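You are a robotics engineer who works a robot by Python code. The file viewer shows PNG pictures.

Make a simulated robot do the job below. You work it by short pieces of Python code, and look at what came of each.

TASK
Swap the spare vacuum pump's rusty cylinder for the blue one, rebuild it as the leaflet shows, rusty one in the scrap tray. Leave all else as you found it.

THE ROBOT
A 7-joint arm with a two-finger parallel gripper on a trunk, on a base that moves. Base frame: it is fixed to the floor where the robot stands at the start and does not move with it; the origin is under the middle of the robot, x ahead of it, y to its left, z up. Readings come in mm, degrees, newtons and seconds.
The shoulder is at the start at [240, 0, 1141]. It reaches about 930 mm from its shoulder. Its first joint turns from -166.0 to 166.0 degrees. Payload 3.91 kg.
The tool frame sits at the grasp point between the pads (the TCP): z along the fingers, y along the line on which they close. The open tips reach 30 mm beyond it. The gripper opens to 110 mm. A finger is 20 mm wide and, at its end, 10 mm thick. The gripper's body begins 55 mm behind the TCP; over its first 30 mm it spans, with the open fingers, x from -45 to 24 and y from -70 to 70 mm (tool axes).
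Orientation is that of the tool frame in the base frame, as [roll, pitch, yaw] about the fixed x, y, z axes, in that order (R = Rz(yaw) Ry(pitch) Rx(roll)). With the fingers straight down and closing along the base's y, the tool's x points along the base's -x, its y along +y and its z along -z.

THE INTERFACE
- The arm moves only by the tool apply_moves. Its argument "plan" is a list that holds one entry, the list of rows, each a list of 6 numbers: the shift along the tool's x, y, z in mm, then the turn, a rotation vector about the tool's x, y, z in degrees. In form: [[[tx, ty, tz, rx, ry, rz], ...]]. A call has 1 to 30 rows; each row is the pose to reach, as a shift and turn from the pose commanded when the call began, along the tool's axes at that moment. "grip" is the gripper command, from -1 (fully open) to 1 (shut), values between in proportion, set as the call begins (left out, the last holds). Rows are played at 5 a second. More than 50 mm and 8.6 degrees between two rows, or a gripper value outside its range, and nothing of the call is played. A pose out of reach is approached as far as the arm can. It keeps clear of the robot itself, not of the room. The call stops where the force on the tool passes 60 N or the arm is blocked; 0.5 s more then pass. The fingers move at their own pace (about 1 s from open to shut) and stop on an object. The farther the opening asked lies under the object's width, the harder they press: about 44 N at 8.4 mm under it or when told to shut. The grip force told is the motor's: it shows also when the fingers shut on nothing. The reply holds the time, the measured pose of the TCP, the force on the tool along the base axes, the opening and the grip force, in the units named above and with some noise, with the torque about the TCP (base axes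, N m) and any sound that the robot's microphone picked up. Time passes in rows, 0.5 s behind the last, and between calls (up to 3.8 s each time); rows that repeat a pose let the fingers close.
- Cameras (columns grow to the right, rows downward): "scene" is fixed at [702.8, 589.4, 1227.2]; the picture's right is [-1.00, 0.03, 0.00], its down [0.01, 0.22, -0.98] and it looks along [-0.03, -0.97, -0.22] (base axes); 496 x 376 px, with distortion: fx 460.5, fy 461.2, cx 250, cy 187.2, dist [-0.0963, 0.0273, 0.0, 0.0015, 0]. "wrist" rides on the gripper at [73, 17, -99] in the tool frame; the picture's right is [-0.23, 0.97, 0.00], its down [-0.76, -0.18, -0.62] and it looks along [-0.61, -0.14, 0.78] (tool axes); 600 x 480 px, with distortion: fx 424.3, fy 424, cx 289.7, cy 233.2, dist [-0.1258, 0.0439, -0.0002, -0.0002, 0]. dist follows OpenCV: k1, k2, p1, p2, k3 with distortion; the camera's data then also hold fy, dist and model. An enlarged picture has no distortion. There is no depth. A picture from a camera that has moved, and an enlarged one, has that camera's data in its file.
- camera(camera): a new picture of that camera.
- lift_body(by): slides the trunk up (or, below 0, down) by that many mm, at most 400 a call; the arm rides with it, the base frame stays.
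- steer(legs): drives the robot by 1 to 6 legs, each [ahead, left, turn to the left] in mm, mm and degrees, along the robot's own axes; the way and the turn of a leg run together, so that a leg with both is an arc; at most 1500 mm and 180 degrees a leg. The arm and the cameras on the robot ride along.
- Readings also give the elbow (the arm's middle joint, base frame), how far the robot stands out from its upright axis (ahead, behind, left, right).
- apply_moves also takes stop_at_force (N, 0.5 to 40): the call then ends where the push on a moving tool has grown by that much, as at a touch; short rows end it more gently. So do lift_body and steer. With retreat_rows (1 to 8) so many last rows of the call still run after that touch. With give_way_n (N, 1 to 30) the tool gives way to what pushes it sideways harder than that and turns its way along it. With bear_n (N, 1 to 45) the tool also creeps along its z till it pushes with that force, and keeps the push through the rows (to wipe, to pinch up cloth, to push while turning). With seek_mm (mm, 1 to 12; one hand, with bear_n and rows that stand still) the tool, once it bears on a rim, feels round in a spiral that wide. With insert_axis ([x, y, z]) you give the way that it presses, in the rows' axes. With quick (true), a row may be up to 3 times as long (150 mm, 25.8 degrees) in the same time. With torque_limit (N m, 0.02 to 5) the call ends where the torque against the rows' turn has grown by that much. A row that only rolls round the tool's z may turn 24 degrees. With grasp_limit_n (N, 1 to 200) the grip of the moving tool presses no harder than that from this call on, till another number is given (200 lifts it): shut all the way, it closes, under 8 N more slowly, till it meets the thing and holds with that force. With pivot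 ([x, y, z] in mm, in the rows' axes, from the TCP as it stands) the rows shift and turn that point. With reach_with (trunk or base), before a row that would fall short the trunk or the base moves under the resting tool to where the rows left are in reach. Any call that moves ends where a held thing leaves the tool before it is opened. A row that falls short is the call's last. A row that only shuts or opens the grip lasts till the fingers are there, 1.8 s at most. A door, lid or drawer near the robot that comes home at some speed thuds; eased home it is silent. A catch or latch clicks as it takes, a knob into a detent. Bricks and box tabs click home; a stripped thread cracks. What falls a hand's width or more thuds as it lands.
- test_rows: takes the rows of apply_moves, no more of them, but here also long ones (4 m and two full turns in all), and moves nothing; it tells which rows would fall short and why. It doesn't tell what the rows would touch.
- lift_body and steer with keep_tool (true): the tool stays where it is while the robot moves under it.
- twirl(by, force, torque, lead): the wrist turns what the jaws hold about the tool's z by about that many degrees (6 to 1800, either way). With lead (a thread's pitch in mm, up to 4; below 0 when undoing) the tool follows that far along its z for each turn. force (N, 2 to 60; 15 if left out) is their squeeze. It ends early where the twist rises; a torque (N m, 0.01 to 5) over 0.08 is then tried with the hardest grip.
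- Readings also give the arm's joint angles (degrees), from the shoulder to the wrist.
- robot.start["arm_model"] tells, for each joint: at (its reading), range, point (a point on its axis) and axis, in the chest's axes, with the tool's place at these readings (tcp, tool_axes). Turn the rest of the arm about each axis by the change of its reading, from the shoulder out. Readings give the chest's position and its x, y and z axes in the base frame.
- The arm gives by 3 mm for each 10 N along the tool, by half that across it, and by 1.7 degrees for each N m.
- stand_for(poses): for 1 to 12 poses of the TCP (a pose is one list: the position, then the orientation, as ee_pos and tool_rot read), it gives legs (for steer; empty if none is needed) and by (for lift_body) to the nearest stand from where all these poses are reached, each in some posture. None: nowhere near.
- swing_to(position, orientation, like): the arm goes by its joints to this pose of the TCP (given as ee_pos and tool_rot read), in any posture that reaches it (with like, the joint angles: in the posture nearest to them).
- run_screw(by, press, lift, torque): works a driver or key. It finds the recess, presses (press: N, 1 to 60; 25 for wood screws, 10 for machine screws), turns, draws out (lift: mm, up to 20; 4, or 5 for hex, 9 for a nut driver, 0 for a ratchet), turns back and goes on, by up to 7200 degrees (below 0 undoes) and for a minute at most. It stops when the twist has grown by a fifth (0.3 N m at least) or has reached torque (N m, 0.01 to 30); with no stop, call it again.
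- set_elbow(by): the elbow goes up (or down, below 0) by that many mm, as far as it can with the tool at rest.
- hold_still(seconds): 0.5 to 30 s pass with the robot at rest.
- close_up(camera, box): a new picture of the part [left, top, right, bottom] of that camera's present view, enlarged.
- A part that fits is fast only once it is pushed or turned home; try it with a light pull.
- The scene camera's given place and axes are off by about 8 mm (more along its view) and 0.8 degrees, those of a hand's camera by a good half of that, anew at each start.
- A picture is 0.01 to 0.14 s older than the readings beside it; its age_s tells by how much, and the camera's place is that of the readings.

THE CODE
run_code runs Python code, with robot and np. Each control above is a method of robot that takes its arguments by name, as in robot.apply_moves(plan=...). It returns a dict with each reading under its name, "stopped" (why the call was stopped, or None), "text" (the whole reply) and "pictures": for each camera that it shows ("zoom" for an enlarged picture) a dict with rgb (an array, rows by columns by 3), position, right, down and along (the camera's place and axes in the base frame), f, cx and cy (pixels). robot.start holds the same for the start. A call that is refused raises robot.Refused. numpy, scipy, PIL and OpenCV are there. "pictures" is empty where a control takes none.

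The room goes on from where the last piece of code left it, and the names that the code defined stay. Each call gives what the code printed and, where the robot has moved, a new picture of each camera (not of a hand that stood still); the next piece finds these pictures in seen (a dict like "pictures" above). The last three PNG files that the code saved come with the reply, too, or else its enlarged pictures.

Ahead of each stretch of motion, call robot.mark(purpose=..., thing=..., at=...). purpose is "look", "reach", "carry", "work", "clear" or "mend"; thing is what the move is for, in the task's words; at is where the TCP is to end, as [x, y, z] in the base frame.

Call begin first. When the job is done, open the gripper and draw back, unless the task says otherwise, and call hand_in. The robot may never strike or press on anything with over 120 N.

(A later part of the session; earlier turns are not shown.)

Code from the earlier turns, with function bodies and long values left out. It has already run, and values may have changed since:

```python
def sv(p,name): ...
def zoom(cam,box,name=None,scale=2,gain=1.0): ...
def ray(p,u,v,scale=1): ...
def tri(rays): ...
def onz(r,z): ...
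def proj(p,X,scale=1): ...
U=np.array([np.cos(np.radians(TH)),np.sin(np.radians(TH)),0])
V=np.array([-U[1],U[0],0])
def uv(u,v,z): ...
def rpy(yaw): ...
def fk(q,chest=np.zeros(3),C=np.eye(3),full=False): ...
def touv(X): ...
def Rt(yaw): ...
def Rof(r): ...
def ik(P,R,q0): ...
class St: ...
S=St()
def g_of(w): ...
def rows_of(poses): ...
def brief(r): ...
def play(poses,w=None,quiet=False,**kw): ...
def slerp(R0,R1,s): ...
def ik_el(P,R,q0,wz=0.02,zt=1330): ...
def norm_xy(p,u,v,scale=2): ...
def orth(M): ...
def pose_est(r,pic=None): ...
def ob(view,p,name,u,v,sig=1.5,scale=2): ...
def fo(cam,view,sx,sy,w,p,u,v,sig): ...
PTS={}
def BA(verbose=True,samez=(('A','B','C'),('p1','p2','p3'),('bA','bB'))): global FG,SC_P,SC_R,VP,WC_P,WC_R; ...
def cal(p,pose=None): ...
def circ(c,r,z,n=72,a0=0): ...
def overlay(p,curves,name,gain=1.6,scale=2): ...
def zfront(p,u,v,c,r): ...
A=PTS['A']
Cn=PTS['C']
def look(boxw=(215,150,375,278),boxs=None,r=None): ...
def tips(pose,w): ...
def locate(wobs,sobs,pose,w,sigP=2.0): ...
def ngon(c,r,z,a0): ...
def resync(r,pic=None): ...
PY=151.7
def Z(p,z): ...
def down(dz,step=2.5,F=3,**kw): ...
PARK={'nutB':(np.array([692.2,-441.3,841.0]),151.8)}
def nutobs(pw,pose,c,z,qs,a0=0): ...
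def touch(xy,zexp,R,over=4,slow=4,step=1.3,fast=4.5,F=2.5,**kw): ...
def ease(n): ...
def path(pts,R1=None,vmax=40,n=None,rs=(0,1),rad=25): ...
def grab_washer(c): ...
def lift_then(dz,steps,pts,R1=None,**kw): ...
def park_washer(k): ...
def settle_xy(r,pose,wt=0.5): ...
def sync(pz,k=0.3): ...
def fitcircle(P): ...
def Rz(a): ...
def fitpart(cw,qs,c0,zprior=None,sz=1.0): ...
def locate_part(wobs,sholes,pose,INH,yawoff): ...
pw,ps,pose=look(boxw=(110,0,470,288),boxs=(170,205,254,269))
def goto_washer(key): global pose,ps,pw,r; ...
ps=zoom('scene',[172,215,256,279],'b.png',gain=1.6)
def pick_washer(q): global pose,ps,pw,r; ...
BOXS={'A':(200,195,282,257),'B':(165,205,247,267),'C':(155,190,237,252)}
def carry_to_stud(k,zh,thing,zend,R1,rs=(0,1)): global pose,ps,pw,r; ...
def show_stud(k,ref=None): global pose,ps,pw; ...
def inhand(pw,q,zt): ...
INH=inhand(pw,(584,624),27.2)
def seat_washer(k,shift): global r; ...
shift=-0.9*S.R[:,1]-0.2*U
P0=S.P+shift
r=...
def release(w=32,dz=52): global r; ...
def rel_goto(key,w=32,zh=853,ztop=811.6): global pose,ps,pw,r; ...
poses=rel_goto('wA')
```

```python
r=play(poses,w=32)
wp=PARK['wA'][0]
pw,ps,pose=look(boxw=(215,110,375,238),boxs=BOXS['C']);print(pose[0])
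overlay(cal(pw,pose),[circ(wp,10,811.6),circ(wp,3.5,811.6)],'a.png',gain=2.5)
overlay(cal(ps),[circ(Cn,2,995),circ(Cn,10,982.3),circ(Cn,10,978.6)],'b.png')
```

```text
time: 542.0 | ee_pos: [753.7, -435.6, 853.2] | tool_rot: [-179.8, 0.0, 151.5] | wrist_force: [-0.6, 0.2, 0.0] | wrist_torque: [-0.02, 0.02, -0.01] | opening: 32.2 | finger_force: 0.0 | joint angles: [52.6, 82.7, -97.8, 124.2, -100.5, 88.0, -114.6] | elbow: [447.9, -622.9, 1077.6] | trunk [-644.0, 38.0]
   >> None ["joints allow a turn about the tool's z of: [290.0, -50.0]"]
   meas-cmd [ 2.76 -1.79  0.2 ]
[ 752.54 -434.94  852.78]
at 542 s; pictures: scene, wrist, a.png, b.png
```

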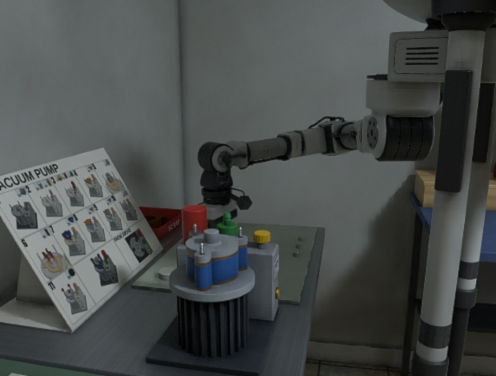

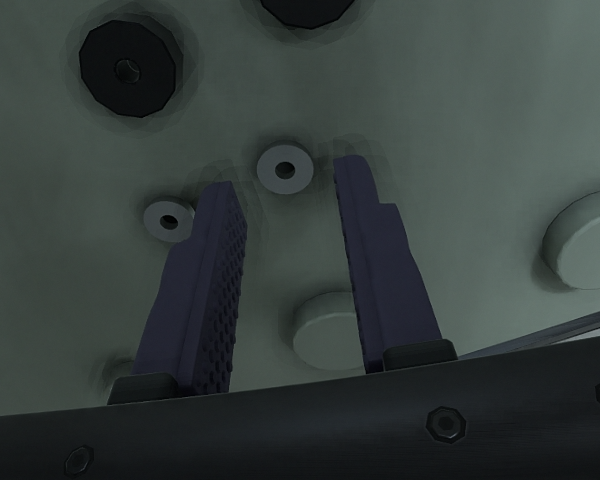

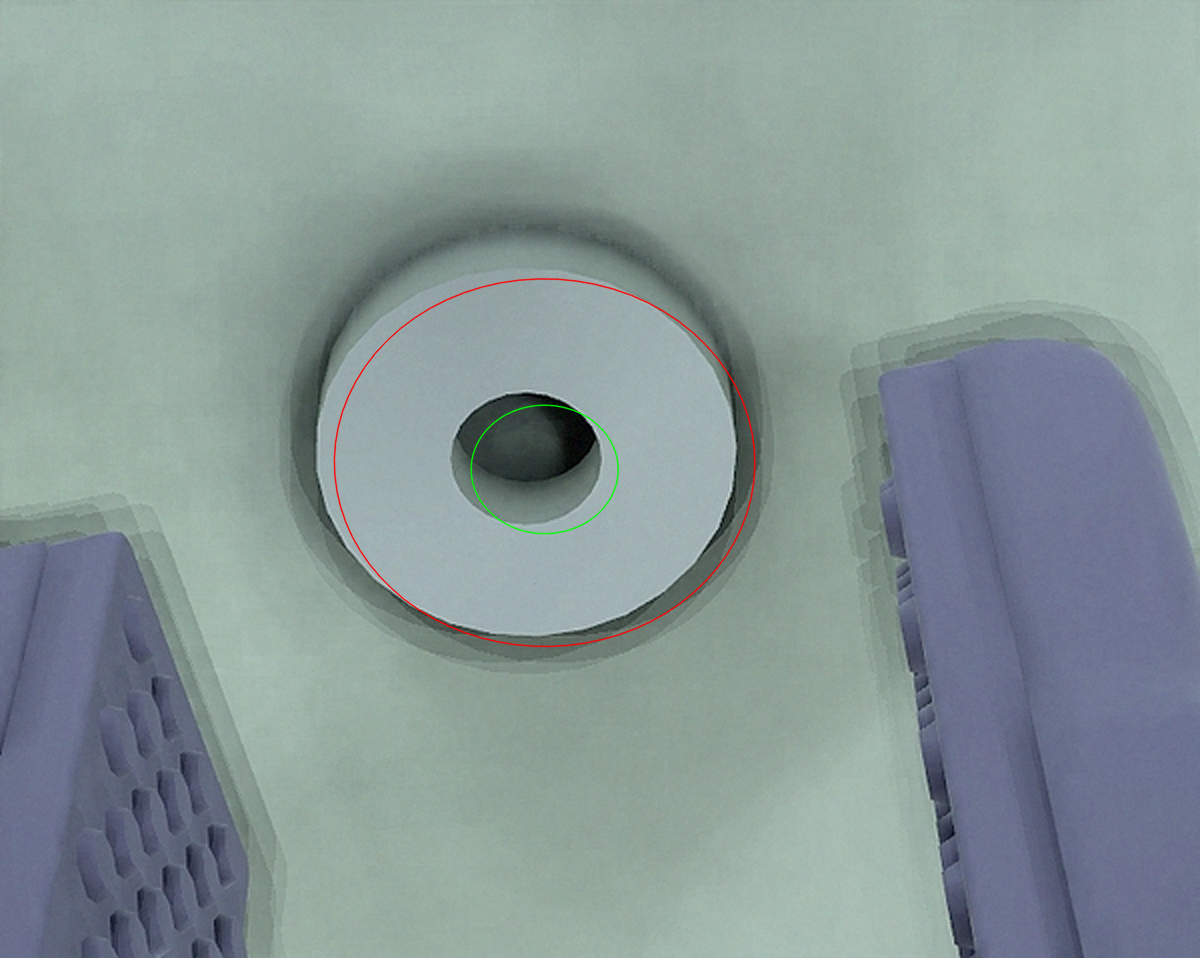

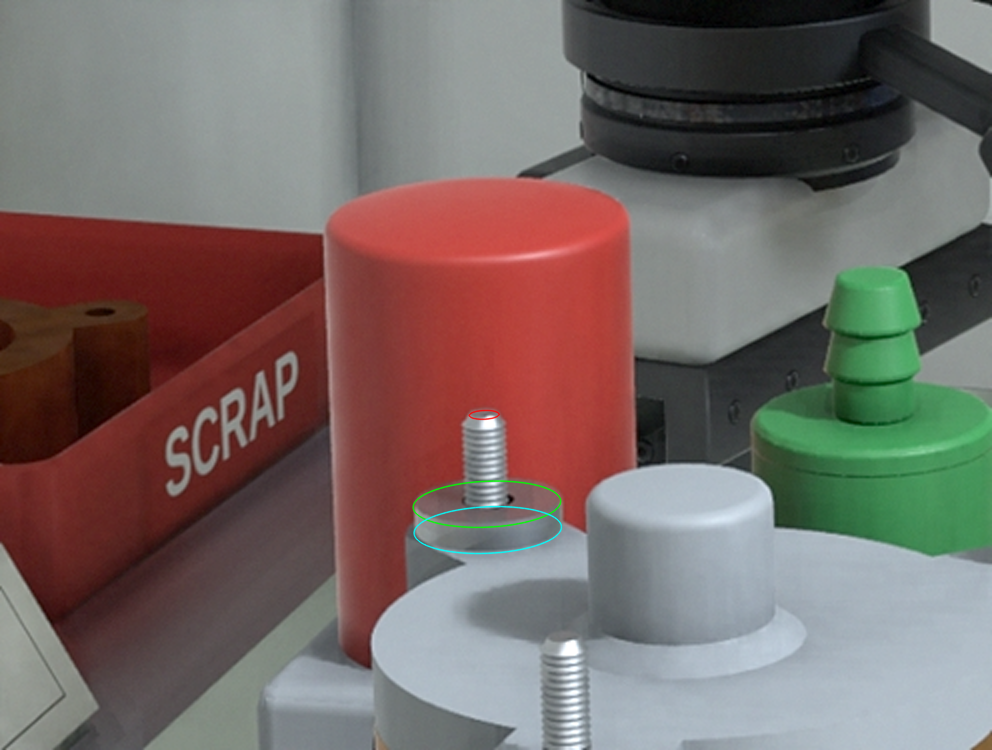

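```python
ok=pick_washer((526.5,458));print(ok)
```

```text
washer [ 749.9  -434.01  811.6 ] [ -2.64   0.93 -41.18]
time: 544.4 | ee_pos: [750.0, -433.8, 837.1] | tool_rot: [180.0, 0.3, 151.9] | wrist_force: [0.3, -0.7, 0.4] | wrist_torque: [0.07, -0.01, -0.02] | opening: 32.1 | finger_force: 0.1 | joint angles: [53.1, 81.8, -99.9, 124.4, -102.6, 86.5, -114.9] | elbow: [440.4, -624.1, 1074.8] | trunk [-644.0, 38.0]
   >> stopped in row 9: the force on the tool changed by as much as was asked; the commanded pose now lies on the row's line, as far along as the tool got ["joints allow a turn about the tool's z of: [290.0, -60.0]", "stopped in row 9: the force on the tool changed by as much as was asked; the commanded pose now lies on the row's line, as far along as the tool got"]
   meas-cmd [0.1  0.21 4.2 ]
time: 547.0 | ee_pos: [749.2, -433.9, 839.2] | tool_rot: [180.0, 0.3, 151.9] | wrist_force: [0.5, 0.8, -0.2] | wrist_torque: [-0.01, -0.02, 0.02] | opening: 18.4 | finger_force: 12.4 | joint angles: [53.2, 81.9, -99.8, 124.5, -102.5, 86.5, -114.8] | elbow: [441.5, -626.1, 1074.5] | trunk [-644.0, 38.0]
   >> None ['mean force: [-0.1, -0.38, -0.02]', "joints allow a turn about the tool's z of: [290.0, -60.0]"]
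   meas-cmd [-0.7   0.11  0.6 ]
[ 749.57 -433.71  838.79]
True
at 547 s; pictures: scene, wrist, a.png
```

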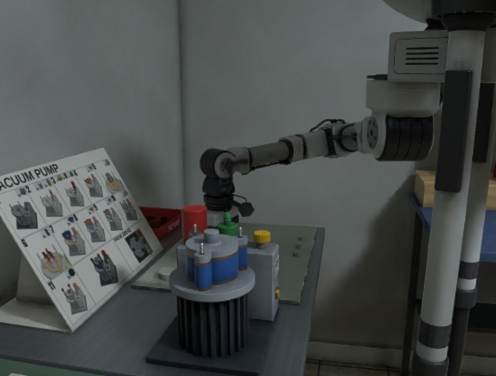

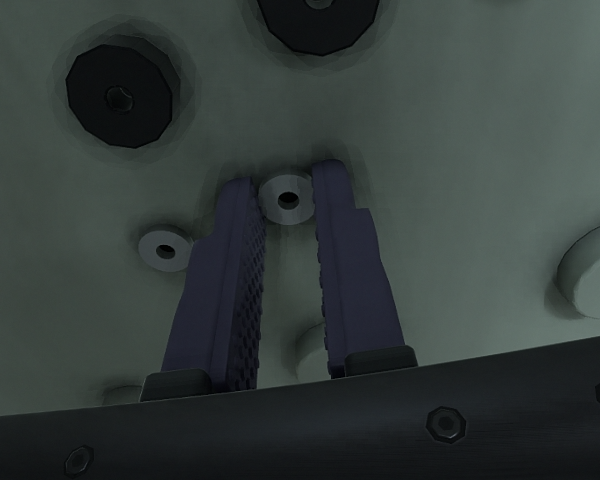

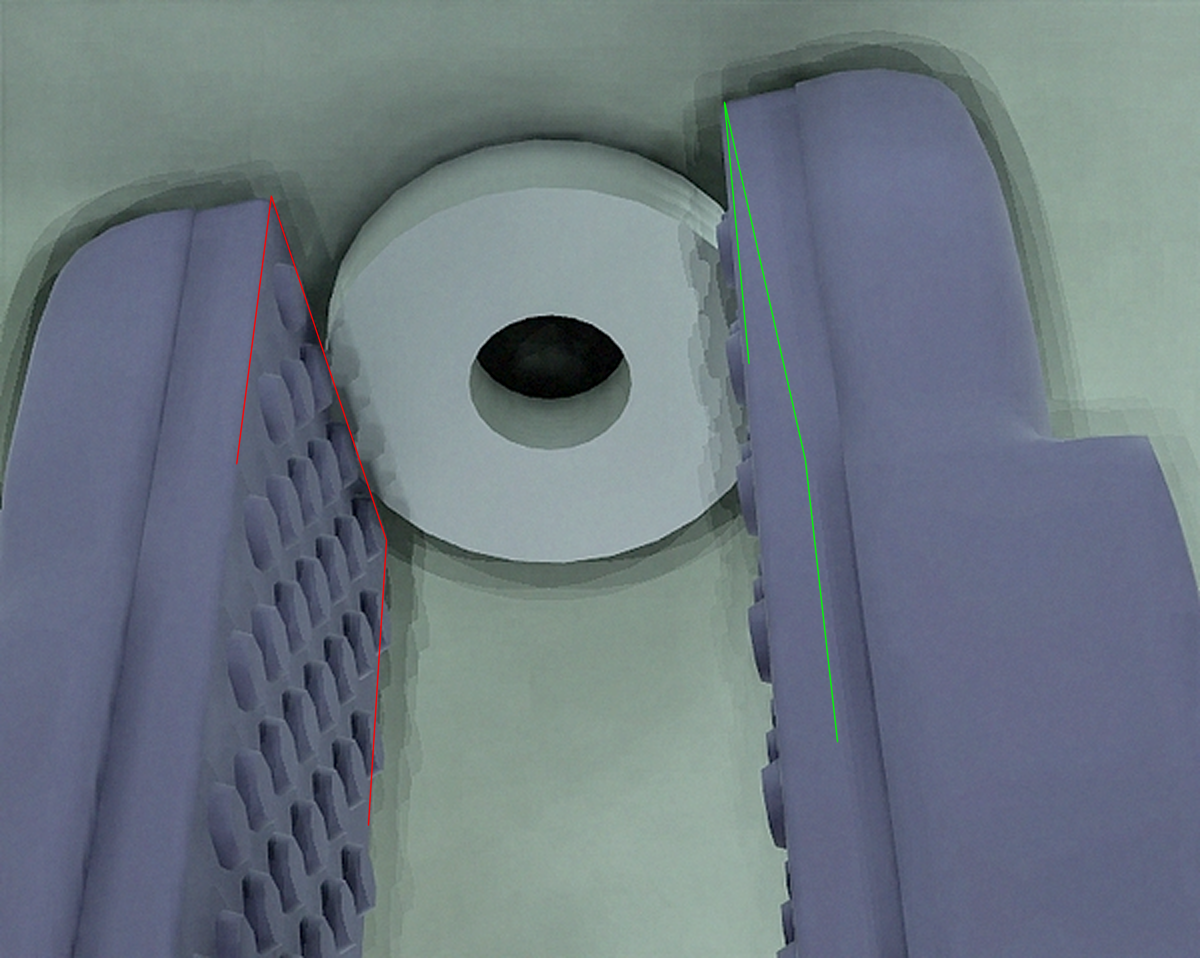

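```python
INH=inhand(pw,(550.5,382),27.2);print(INH)
for P,R,rr in S.log:
    for k in 'ABC':
        if np.linalg.norm(P[:2]-PTS[k][:2])<6 and P[2]<1045:
            print(k,rr['time'],np.round(P,1),rr['ee_pos'],rr['tool_rot'],rr['opening'],rr['joint angles'][6])
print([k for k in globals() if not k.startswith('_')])
```

```text
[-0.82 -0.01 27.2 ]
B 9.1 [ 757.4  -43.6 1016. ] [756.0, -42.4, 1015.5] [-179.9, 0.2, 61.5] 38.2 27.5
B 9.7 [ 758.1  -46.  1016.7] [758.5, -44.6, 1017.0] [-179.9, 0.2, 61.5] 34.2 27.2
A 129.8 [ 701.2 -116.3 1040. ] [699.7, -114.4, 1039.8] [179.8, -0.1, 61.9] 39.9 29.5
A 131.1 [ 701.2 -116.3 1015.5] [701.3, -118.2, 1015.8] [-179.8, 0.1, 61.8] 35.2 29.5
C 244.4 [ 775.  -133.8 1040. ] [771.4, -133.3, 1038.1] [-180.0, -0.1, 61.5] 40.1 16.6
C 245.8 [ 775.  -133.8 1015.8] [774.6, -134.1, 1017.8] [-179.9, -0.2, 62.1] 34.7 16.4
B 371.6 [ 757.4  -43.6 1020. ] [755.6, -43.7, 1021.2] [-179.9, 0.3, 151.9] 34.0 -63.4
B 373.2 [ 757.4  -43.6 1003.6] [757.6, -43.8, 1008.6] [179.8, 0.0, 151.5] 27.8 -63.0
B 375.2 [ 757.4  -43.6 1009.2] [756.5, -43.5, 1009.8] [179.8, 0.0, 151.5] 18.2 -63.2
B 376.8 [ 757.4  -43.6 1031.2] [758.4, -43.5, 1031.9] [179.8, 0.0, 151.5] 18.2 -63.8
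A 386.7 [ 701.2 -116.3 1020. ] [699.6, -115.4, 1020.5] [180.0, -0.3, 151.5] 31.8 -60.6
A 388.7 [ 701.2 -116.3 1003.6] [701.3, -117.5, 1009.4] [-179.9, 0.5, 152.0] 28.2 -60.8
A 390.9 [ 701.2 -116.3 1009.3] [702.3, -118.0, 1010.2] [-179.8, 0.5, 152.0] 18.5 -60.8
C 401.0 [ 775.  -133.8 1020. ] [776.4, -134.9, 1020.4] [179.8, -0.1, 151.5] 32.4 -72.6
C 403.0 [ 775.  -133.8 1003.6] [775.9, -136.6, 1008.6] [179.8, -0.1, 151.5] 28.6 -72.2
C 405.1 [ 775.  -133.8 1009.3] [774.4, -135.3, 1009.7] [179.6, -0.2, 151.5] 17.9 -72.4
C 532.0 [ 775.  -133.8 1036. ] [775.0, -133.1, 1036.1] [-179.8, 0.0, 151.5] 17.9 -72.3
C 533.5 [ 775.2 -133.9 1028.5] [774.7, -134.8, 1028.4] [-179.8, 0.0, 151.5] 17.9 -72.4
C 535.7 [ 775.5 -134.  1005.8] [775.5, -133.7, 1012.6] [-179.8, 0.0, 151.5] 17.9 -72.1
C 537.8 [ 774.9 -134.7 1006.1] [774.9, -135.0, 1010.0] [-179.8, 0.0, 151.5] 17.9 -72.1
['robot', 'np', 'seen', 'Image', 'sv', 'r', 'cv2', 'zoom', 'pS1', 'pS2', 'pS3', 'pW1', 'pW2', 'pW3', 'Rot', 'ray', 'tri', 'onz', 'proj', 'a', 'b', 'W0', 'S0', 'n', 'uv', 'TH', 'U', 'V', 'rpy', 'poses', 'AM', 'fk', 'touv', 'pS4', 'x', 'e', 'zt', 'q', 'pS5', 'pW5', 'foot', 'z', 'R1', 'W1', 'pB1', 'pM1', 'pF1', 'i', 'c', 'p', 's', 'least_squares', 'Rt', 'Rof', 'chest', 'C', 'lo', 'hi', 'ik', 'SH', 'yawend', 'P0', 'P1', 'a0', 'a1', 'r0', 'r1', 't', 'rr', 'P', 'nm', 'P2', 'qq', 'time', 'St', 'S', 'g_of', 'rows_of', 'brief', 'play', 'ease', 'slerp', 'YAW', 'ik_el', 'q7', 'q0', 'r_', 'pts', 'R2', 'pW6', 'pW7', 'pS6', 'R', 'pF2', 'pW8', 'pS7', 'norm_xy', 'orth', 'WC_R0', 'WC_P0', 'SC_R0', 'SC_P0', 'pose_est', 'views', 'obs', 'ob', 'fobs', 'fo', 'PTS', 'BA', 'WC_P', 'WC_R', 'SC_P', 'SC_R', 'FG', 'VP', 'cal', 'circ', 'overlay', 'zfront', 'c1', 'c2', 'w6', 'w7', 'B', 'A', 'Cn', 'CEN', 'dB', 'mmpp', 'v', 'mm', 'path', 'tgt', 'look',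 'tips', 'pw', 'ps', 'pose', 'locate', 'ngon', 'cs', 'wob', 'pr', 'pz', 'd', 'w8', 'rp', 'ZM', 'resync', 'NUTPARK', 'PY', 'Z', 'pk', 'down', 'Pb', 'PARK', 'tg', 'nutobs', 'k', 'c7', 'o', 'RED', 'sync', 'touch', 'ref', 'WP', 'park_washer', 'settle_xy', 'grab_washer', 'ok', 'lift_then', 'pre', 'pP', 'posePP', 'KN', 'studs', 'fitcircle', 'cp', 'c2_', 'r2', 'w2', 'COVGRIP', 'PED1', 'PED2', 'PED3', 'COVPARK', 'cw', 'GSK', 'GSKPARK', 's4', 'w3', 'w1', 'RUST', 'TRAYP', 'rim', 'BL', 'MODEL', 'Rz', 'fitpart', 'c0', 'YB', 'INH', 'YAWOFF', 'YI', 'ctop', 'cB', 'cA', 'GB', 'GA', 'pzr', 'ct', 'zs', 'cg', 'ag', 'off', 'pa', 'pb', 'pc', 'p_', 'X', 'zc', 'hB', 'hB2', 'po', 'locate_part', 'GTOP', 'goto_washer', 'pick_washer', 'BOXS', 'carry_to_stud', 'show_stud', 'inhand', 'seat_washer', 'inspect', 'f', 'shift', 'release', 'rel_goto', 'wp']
at 547 s; pictures: none, as the robot has not moved
```

```python
carry_to_stud('A',1036,'washer onto its stud',1009.6,Rt(PY))
```

```text
time: 550.3 | ee_pos: [700.9, -116.5, 1036.8] | tool_rot: [179.9, 0.1, 151.9] | wrist_force: [-1.0, -0.8, -0.3] | wrist_torque: [-0.01, -0.03, 0.0] | opening: 18.4 | finger_force: 12.5 | joint angles: [7.9, 107.4, -78.0, 132.2, -69.3, 86.9, -61.6] | elbow: [670.2, -478.5, 1247.0] | trunk [-644.0, 38.0]
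   >> None ["joints allow a turn about the tool's z of: [240.0, -110.0]"]
   meas-cmd [-0.31 -0.19  0.8 ]
[ 700.41 -116.1  1036.3 ]
at 550 s; pictures: scene, wrist, a.png, b.png
```

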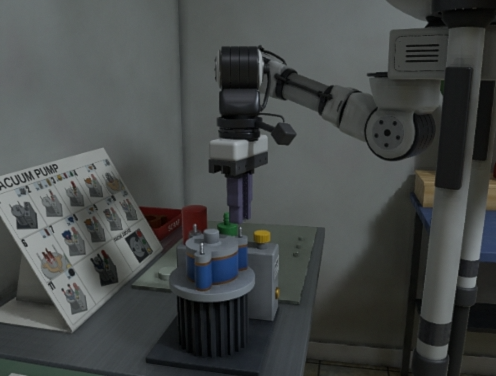

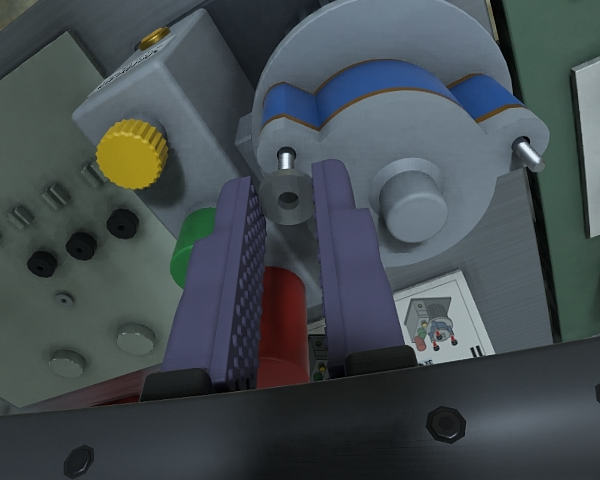

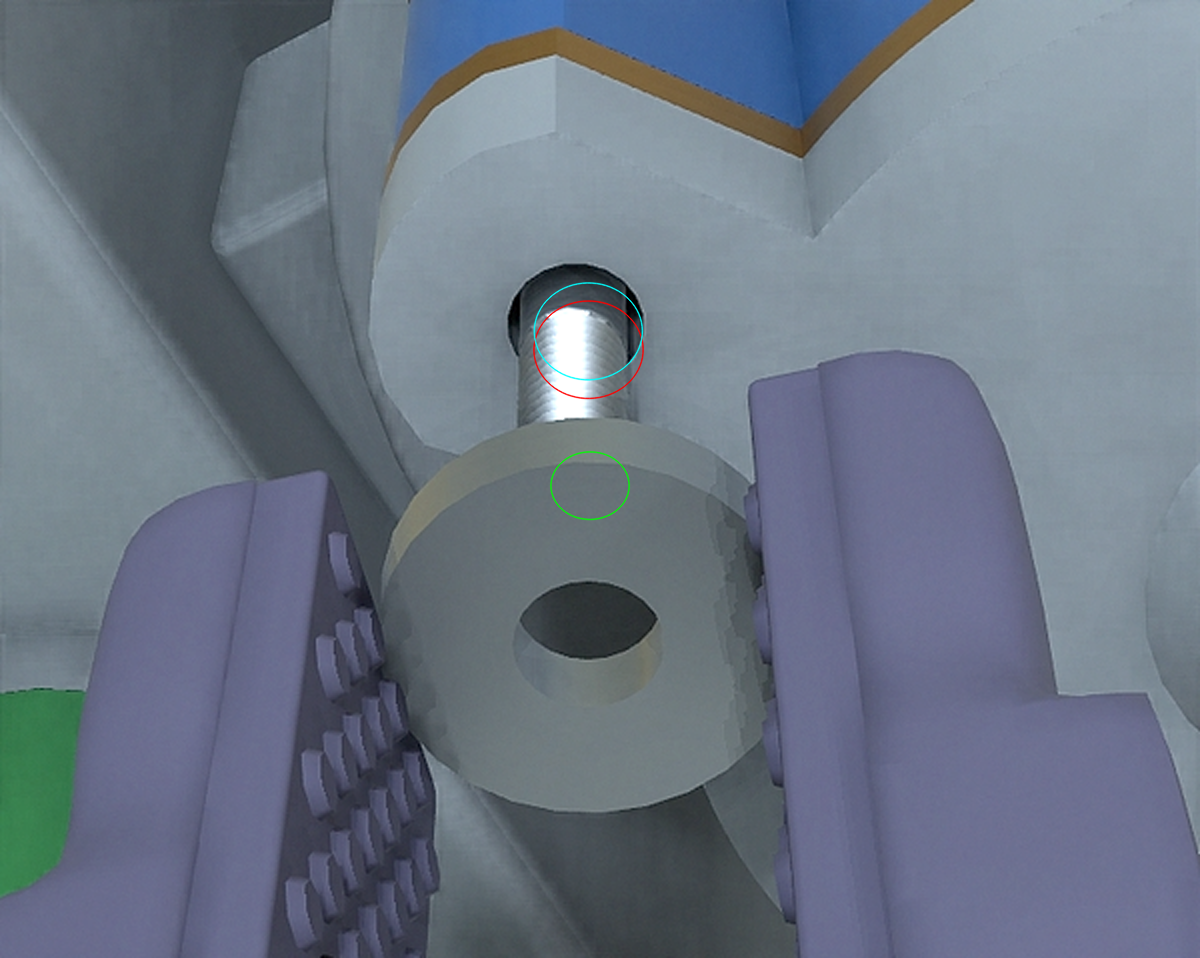

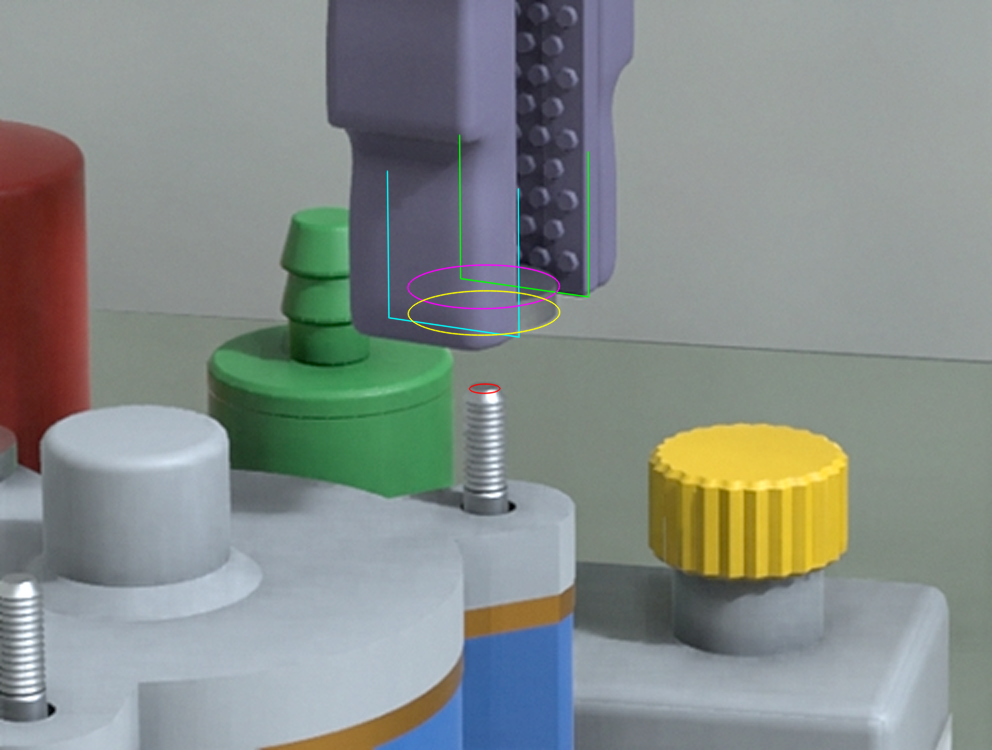

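```python
pz=locate([(pw,573.5,354,Z(A,980.7))],[(ps,584,295.5,1,-1)],pose,r['opening']);print(pz[0],S.P)
INH=inhand(pw,(588.5,643),27.2);print(INH)
tg=Z(A,1028.5)-Z(Rt(PY)@INH,0);print(tg,tg-pz[0])
sync(pz,0.45);print(S.P)
```

```text
resid [-0.22 -0.47  0.76  0.4 ]
[ 700.76 -115.29 1036.53] [ 701.21 -116.31 1036.  ]
[-0.84 -0.02 27.2 ]
[ 700.48 -115.89 1028.5 ] [-0.28 -0.61 -8.03]
[ 700.96 -115.75 1036.29]
at 550 s; pictures: none, as the robot has not moved
```

```python
sync(pz,0.3)
r=play(path([tg],Rt(PY),vmax=4))
show_stud('A',tg)
```

```text
time: 551.8 | ee_pos: [701.3, -115.7, 1027.2] | tool_rot: [179.9, -0.2, 151.6] | wrist_force: [0.5, -0.2, -0.4] | wrist_torque: [0.03, 0.0, -0.02] | opening: 18.4 | finger_force: 12.2 | joint angles: [7.9, 106.9, -79.2, 132.7, -70.3, 86.2, -61.1] | elbow: [668.1, -478.8, 1245.1] | trunk [-648.0, 34.0]
   >> None ["joints allow a turn about the tool's z of: [240.0, -110.0]"]
   meas-cmd [ 0.82  0.19 -1.3 ]
[ 700.4  -116.33 1027.06]
at 552 s; pictures: scene, wrist, a.png, b.png
```

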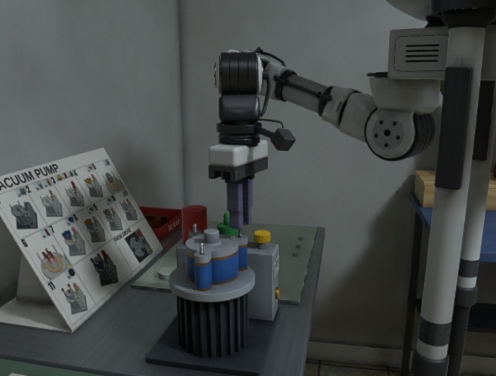

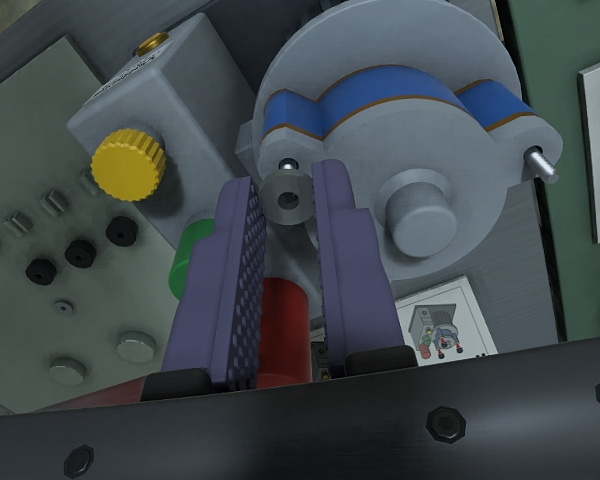

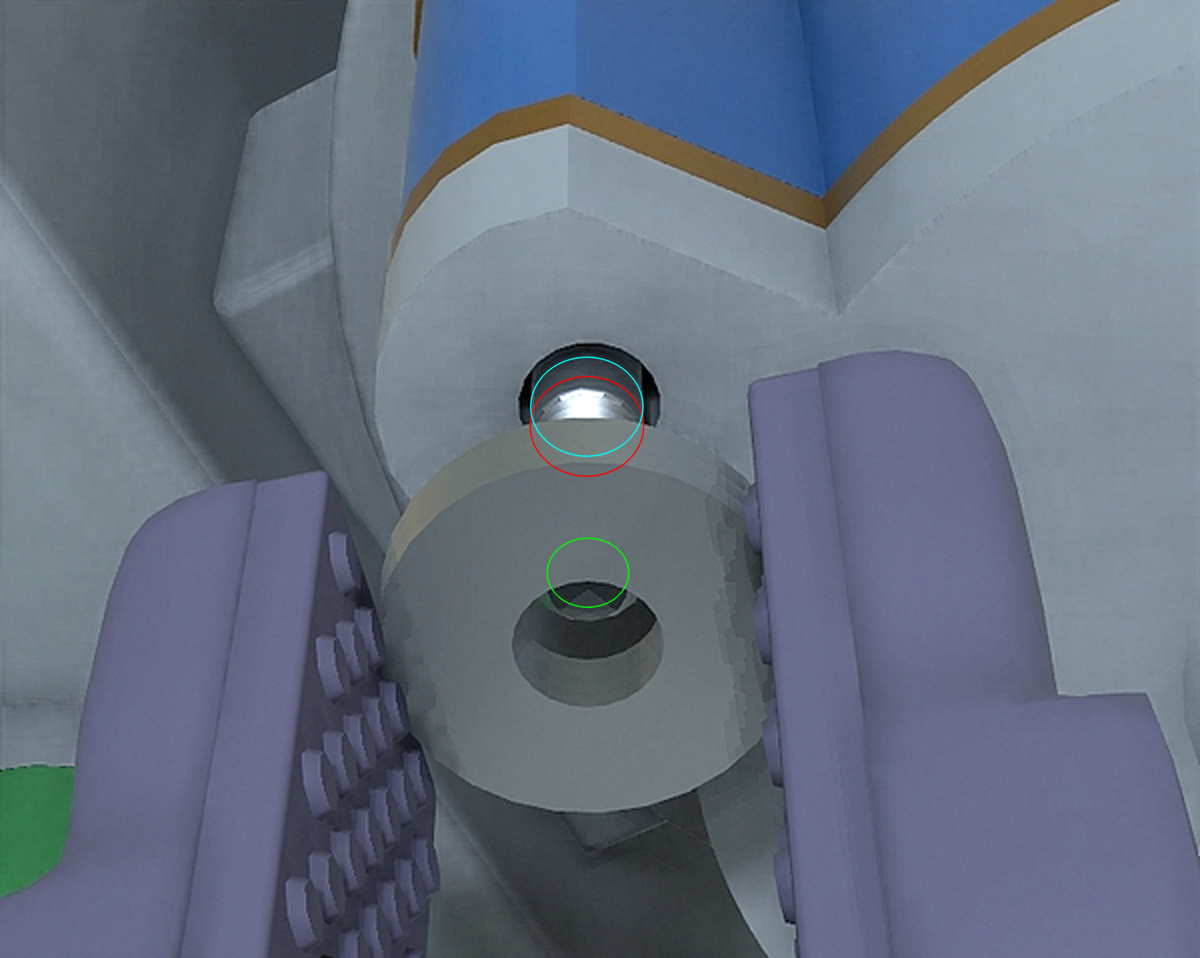

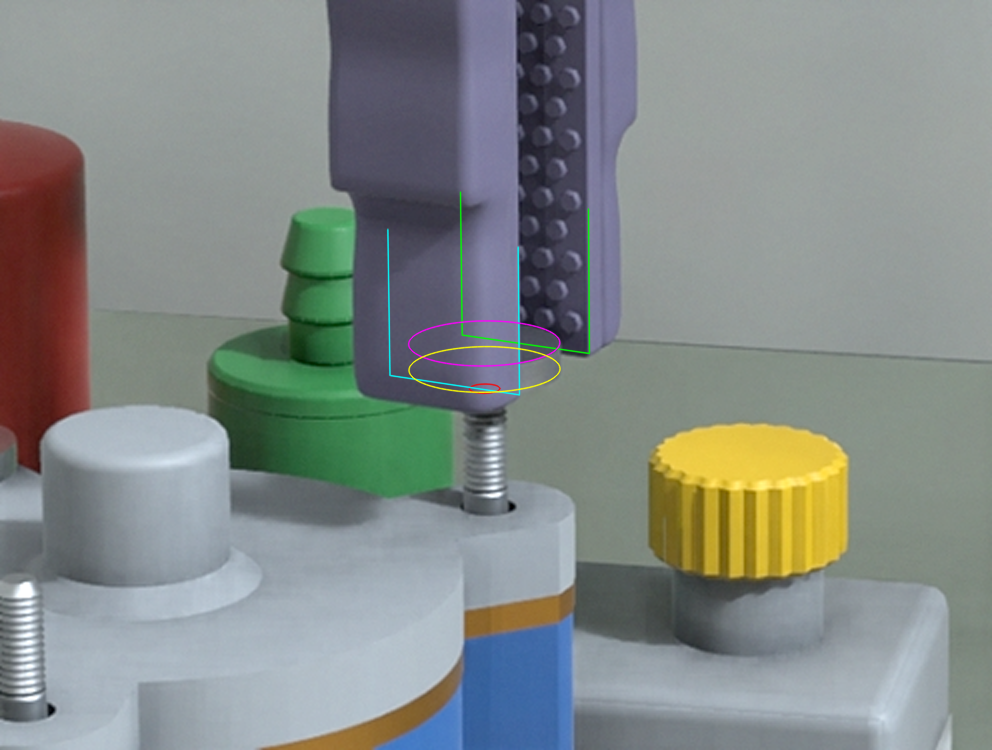

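```python
seat_washer('A',Z(-0.2*S.R[:,0],0))
```

```text
time: 554.1 | ee_pos: [701.2, -117.5, 1012.9] | tool_rot: [179.9, -0.1, 151.6] | wrist_force: [0.0, 0.7, -0.1] | wrist_torque: [-0.04, 0.02, 0.01] | opening: 17.8 | finger_force: 13.2 | joint angles: [7.8, 106.0, -81.5, 133.5, -72.6, 85.0, -60.8] | elbow: [672.3, -476.7, 1239.1] | trunk [-649.0, 34.0]
   >> stopped in row 9: the force on the tool changed by as much as was asked; the commanded pose now lies on the row's line, as far along as the tool got ["joints allow a turn about the tool's z of: [240.0, -110.0]", "stopped in row 9: the force on the tool changed by as much as was asked; the commanded pose now lies on the row's line, as far along as the tool got"]
   meas-cmd [ 0.54 -1.51  7.1 ]
[ 700.98 -117.42 1012.17]
at 554 s; pictures: scene, wrist, a.png, b.png
```

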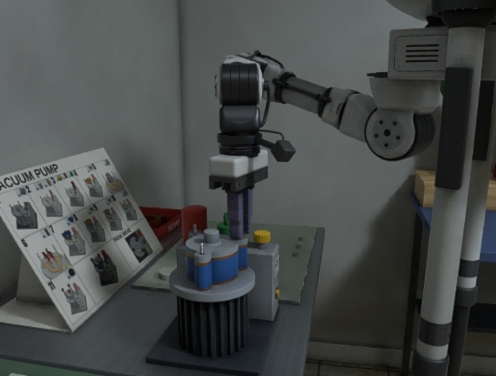

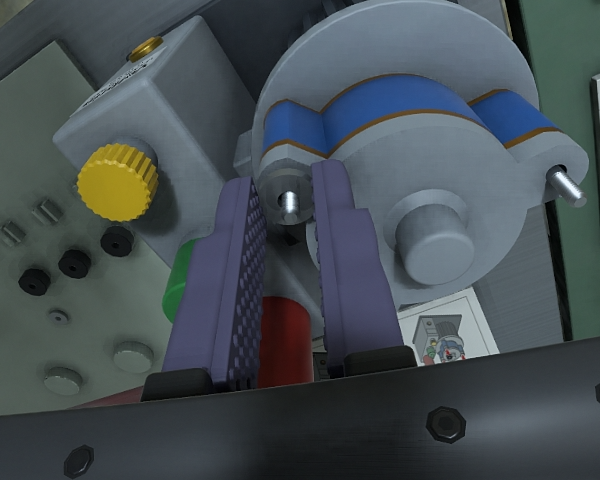

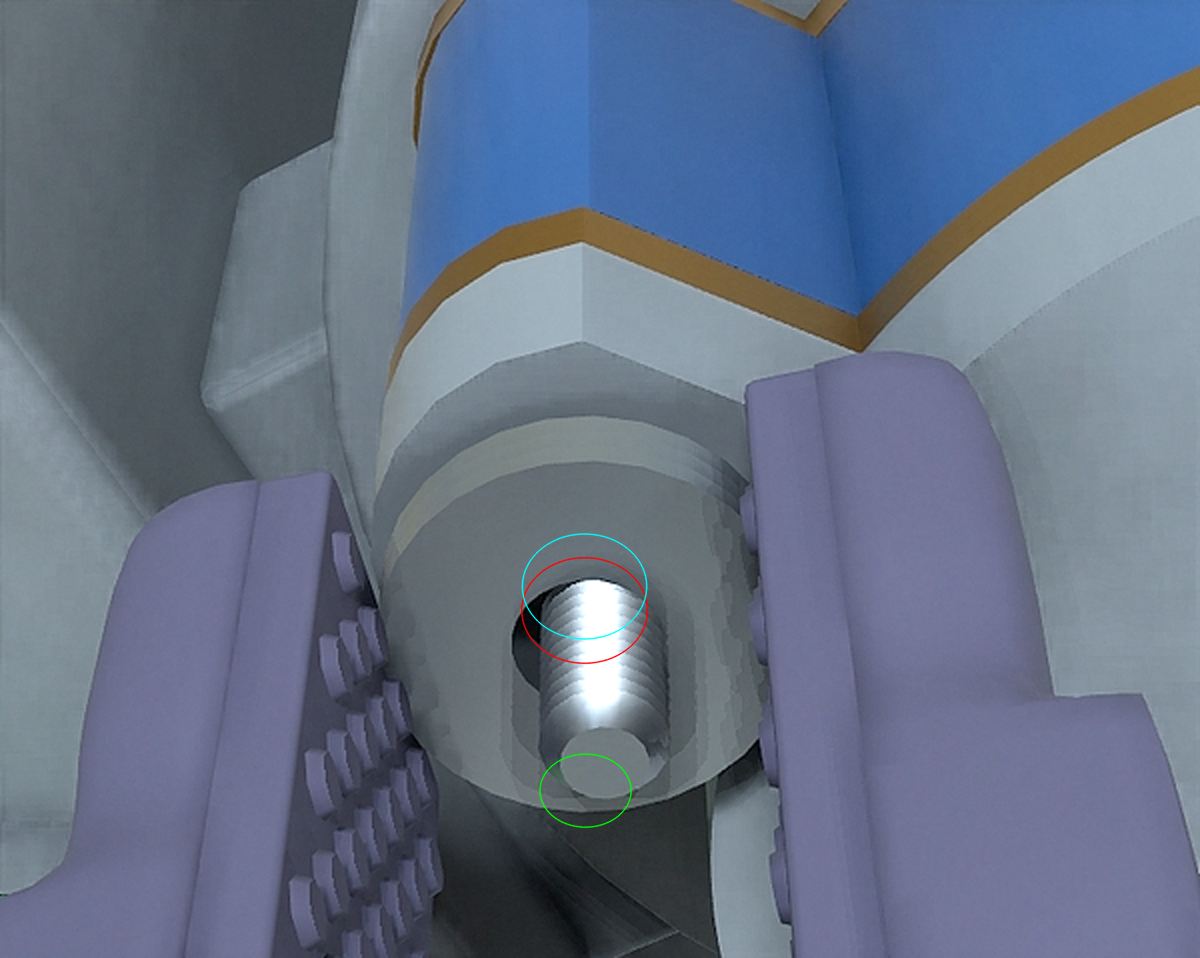

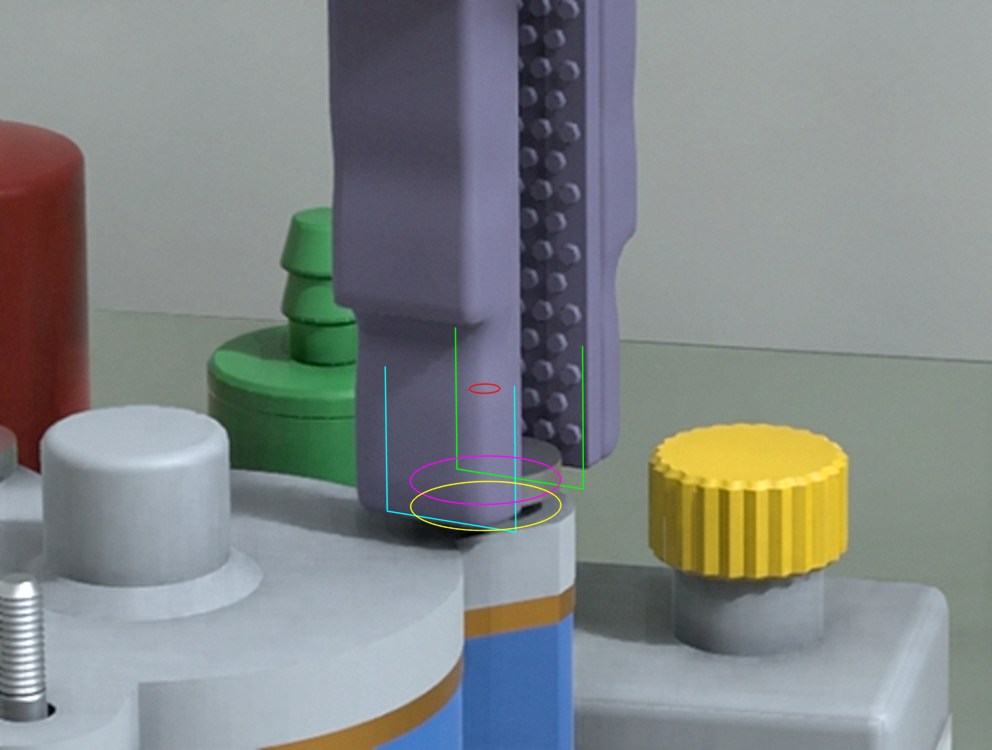

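```python
RIGHT=lambda: Z(S.R@np.array([-0.23,0.97,0]),0)
DOWN=lambda: Z(S.R@np.array([-0.97,-0.23,0]),0)
def nudge_seat(k,shift,z0,zend=1006.1):
    global r
    P0=S.P+shift
    r=play([(Z(S.P+0.6*shift,z0+0.1),S.R),(Z(P0,z0-0.1),S.R)]+[(Z(P0,z),S.R) for z in np.arange(z0-1.1,zend,-1.1)],stop_at_force=3.5)
    if r['stopped']: S.P=Z(S.P,r['ee_pos'][2])
    show_stud(k,Z(PTS[k],1009.5))
nudge_seat('A',0.6*RIGHT(),S.P[2])
```

```text
time: 556.1 | ee_pos: [701.3, -117.3, 1009.8] | tool_rot: [179.9, -0.1, 151.6] | wrist_force: [-0.6, -0.2, 0.7] | wrist_torque: [-0.02, -0.01, -0.03] | opening: 17.8 | finger_force: 12.9 | joint angles: [7.6, 105.9, -82.0, 133.4, -73.0, 84.8, -60.7] | elbow: [674.8, -478.5, 1237.6] | trunk [-649.0, 34.0]
   >> stopped in row 7: the force on the tool changed by as much as was asked; the commanded pose now lies on the row's line, as far along as the tool got ["joints allow a turn about the tool's z of: [240.0, -110.0]", "stopped in row 7: the force on the tool changed by as much as was asked; the commanded pose now lies on the row's line, as far along as the tool got"]
   meas-cmd [ 0.25 -1.76  3.5 ]
[ 701.43 -116.57 1009.22]
at 556 s; pictures: scene, wrist, a.png, b.png
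```

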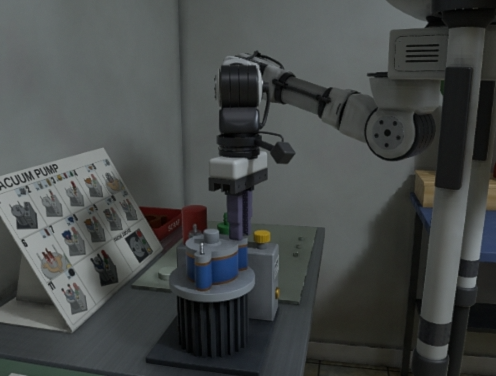

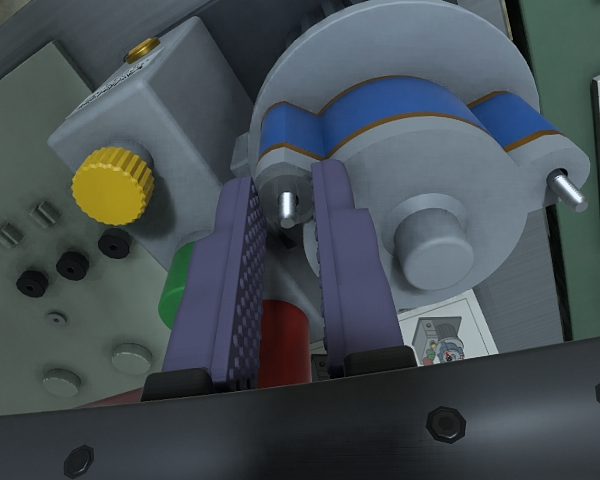

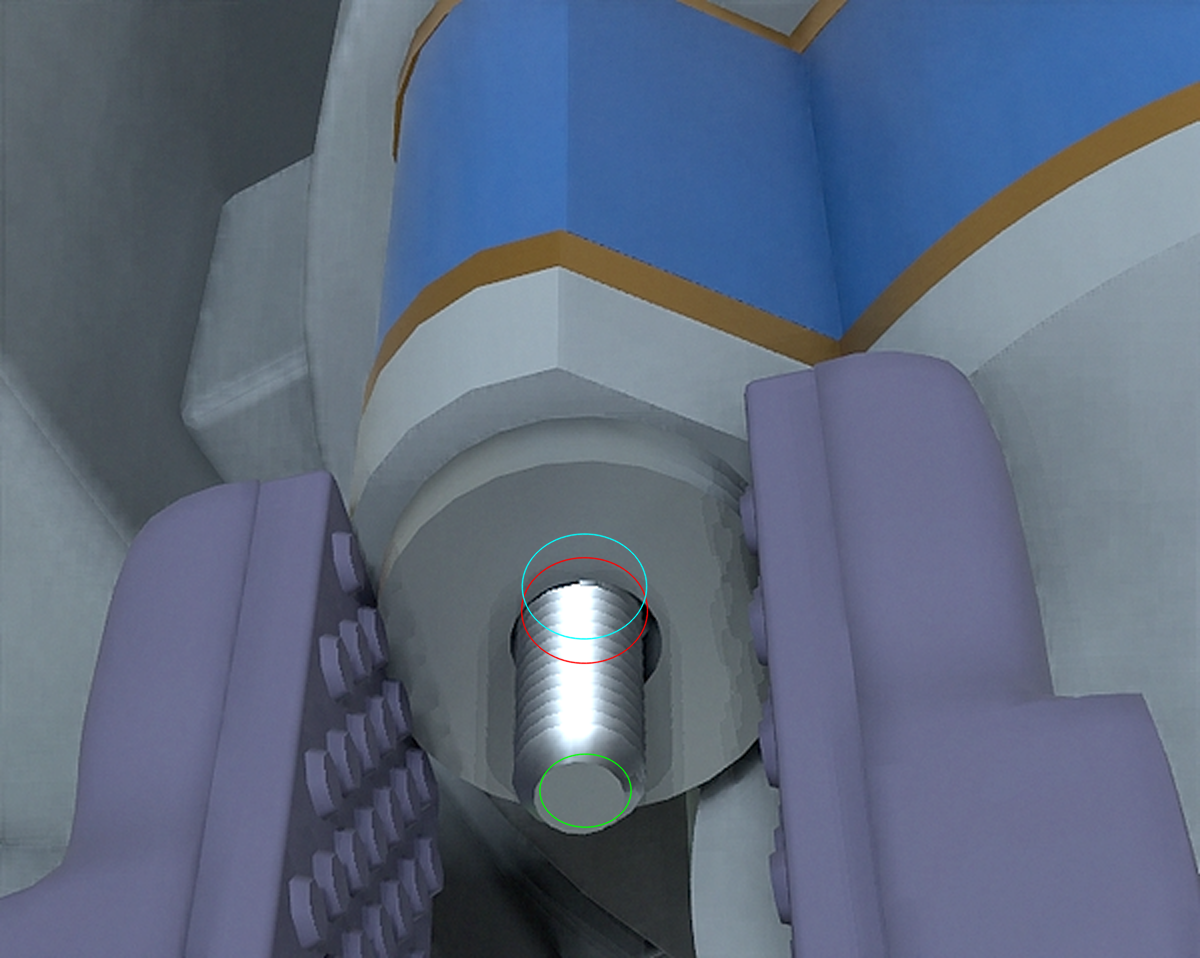

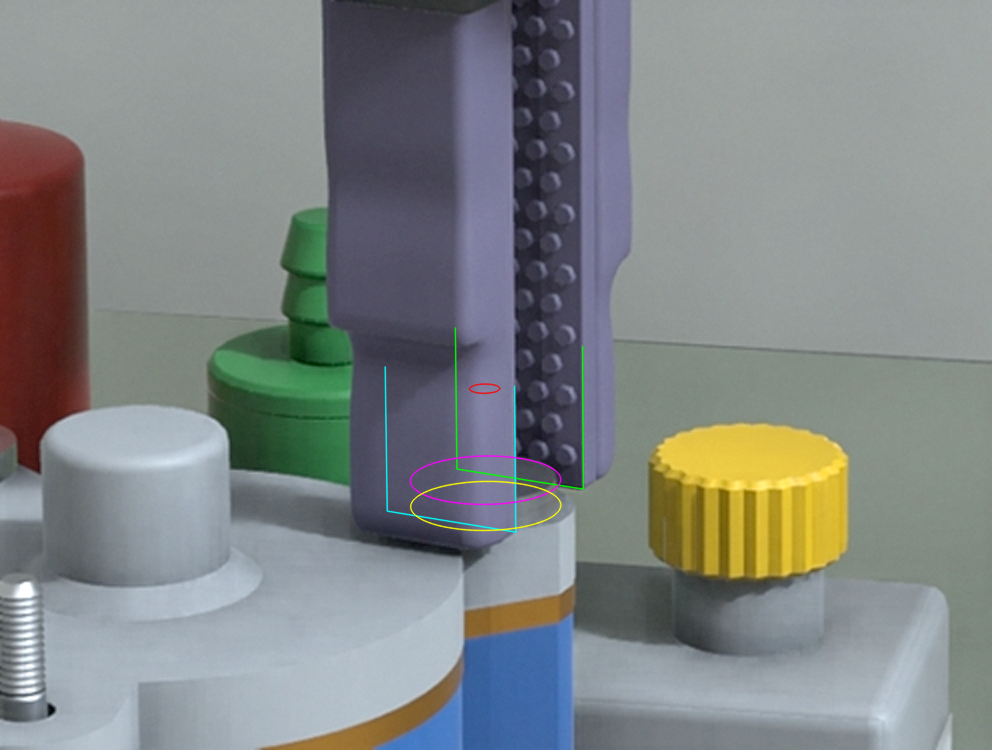

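```python
poses=rel_goto('wB')
for p,_ in poses: print(np.round(p,1),np.round(touv(p),1))
assert all(p[2]>1050 for p,_ in poses[5:] if touv(p)[1]>-110)
r=play(poses,w=32)
wp=PARK['wB'][0]
pw,ps,pose=look(boxw=(215,110,375,238),boxs=BOXS['A']);print(pose[0])
overlay(cal(pw,pose),[circ(wp,10,811.6),circ(wp,3.5,811.6)],'a.png',gain=2.5)
overlay(cal(ps),[circ(A,2,995),circ(A,10,982.3),circ(A,10,978.6)],'b.png')
```

```text
[ 701.1 -115.5 1009.8] [ 708.8   48.8 1009.8]
[ 701.1 -115.5 1009.8] [ 708.8   48.8 1009.8]
[ 701.1 -115.5 1009.8] [ 708.8   48.8 1009.8]
[ 701.1 -115.5 1021.8] [ 708.8   48.8 1021.8]
[ 701.2 -117.5 1053.1] [ 709.5   46.9 1053.1]
[ 704.2 -152.1 1064. ] [ 720.3   14.  1064. ]
[ 707.6 -190.9 1064. ] [ 732.5  -23.  1064. ]
[ 710.9 -229.7 1064. ] [ 744.7  -60.  1064. ]
[ 714.3 -268.5 1063. ] [ 756.9  -97.  1063. ]
[ 717.9 -306.4 1055. ] [ 769.2 -133.1 1055. ]
[ 721.7 -341.8 1039.2] [ 781.  -166.6 1039.2]
[ 725.5 -373.9 1017.6] [ 792.1 -197.  1017.6]
[ 729.3 -405.6  995.1] [ 803.  -226.9  995.1]
[ 733.  -437.2  972.7] [ 814.  -256.9  972.7]
[ 736.4 -465.7  946.6] [ 823.8 -283.8  946.6]
[ 738.3 -481.1  912.3] [ 829.1 -298.4  912.3]
[ 738.5 -483.4  881.5] [ 829.9 -300.5  881.5]
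[ 738.5 -483.4  862. ] [ 829.9 -300.5  862. ]
[ 738.5 -483.4  854. ] [ 829.9 -300.5  854. ]
[ 738.5 -483.4  853. ] [ 829.9 -300.5  853. ]
time: 560.7 | ee_pos: [737.4, -485.1, 852.5] | tool_rot: [179.9, -0.1, 151.6] | wrist_force: [0.0, 0.1, 0.4] | wrist_torque: [0.02, 0.01, -0.01] | opening: 32.0 | finger_force: 0.1 | joint angles: [58.6, 85.0, -99.3, 122.0, -99.2, 84.8, -122.6] | elbow: [406.6, -629.3, 1093.3] | trunk [-649.0, 34.0]
   >> None ["joints allow a turn about the tool's z of: [300.0, -50.0]"]
   meas-cmd [-1.14 -1.69 -0.5 ]
[ 737.88 -484.37  852.72]
at 561 s; pictures: scene, wrist, a.png, b.png
```

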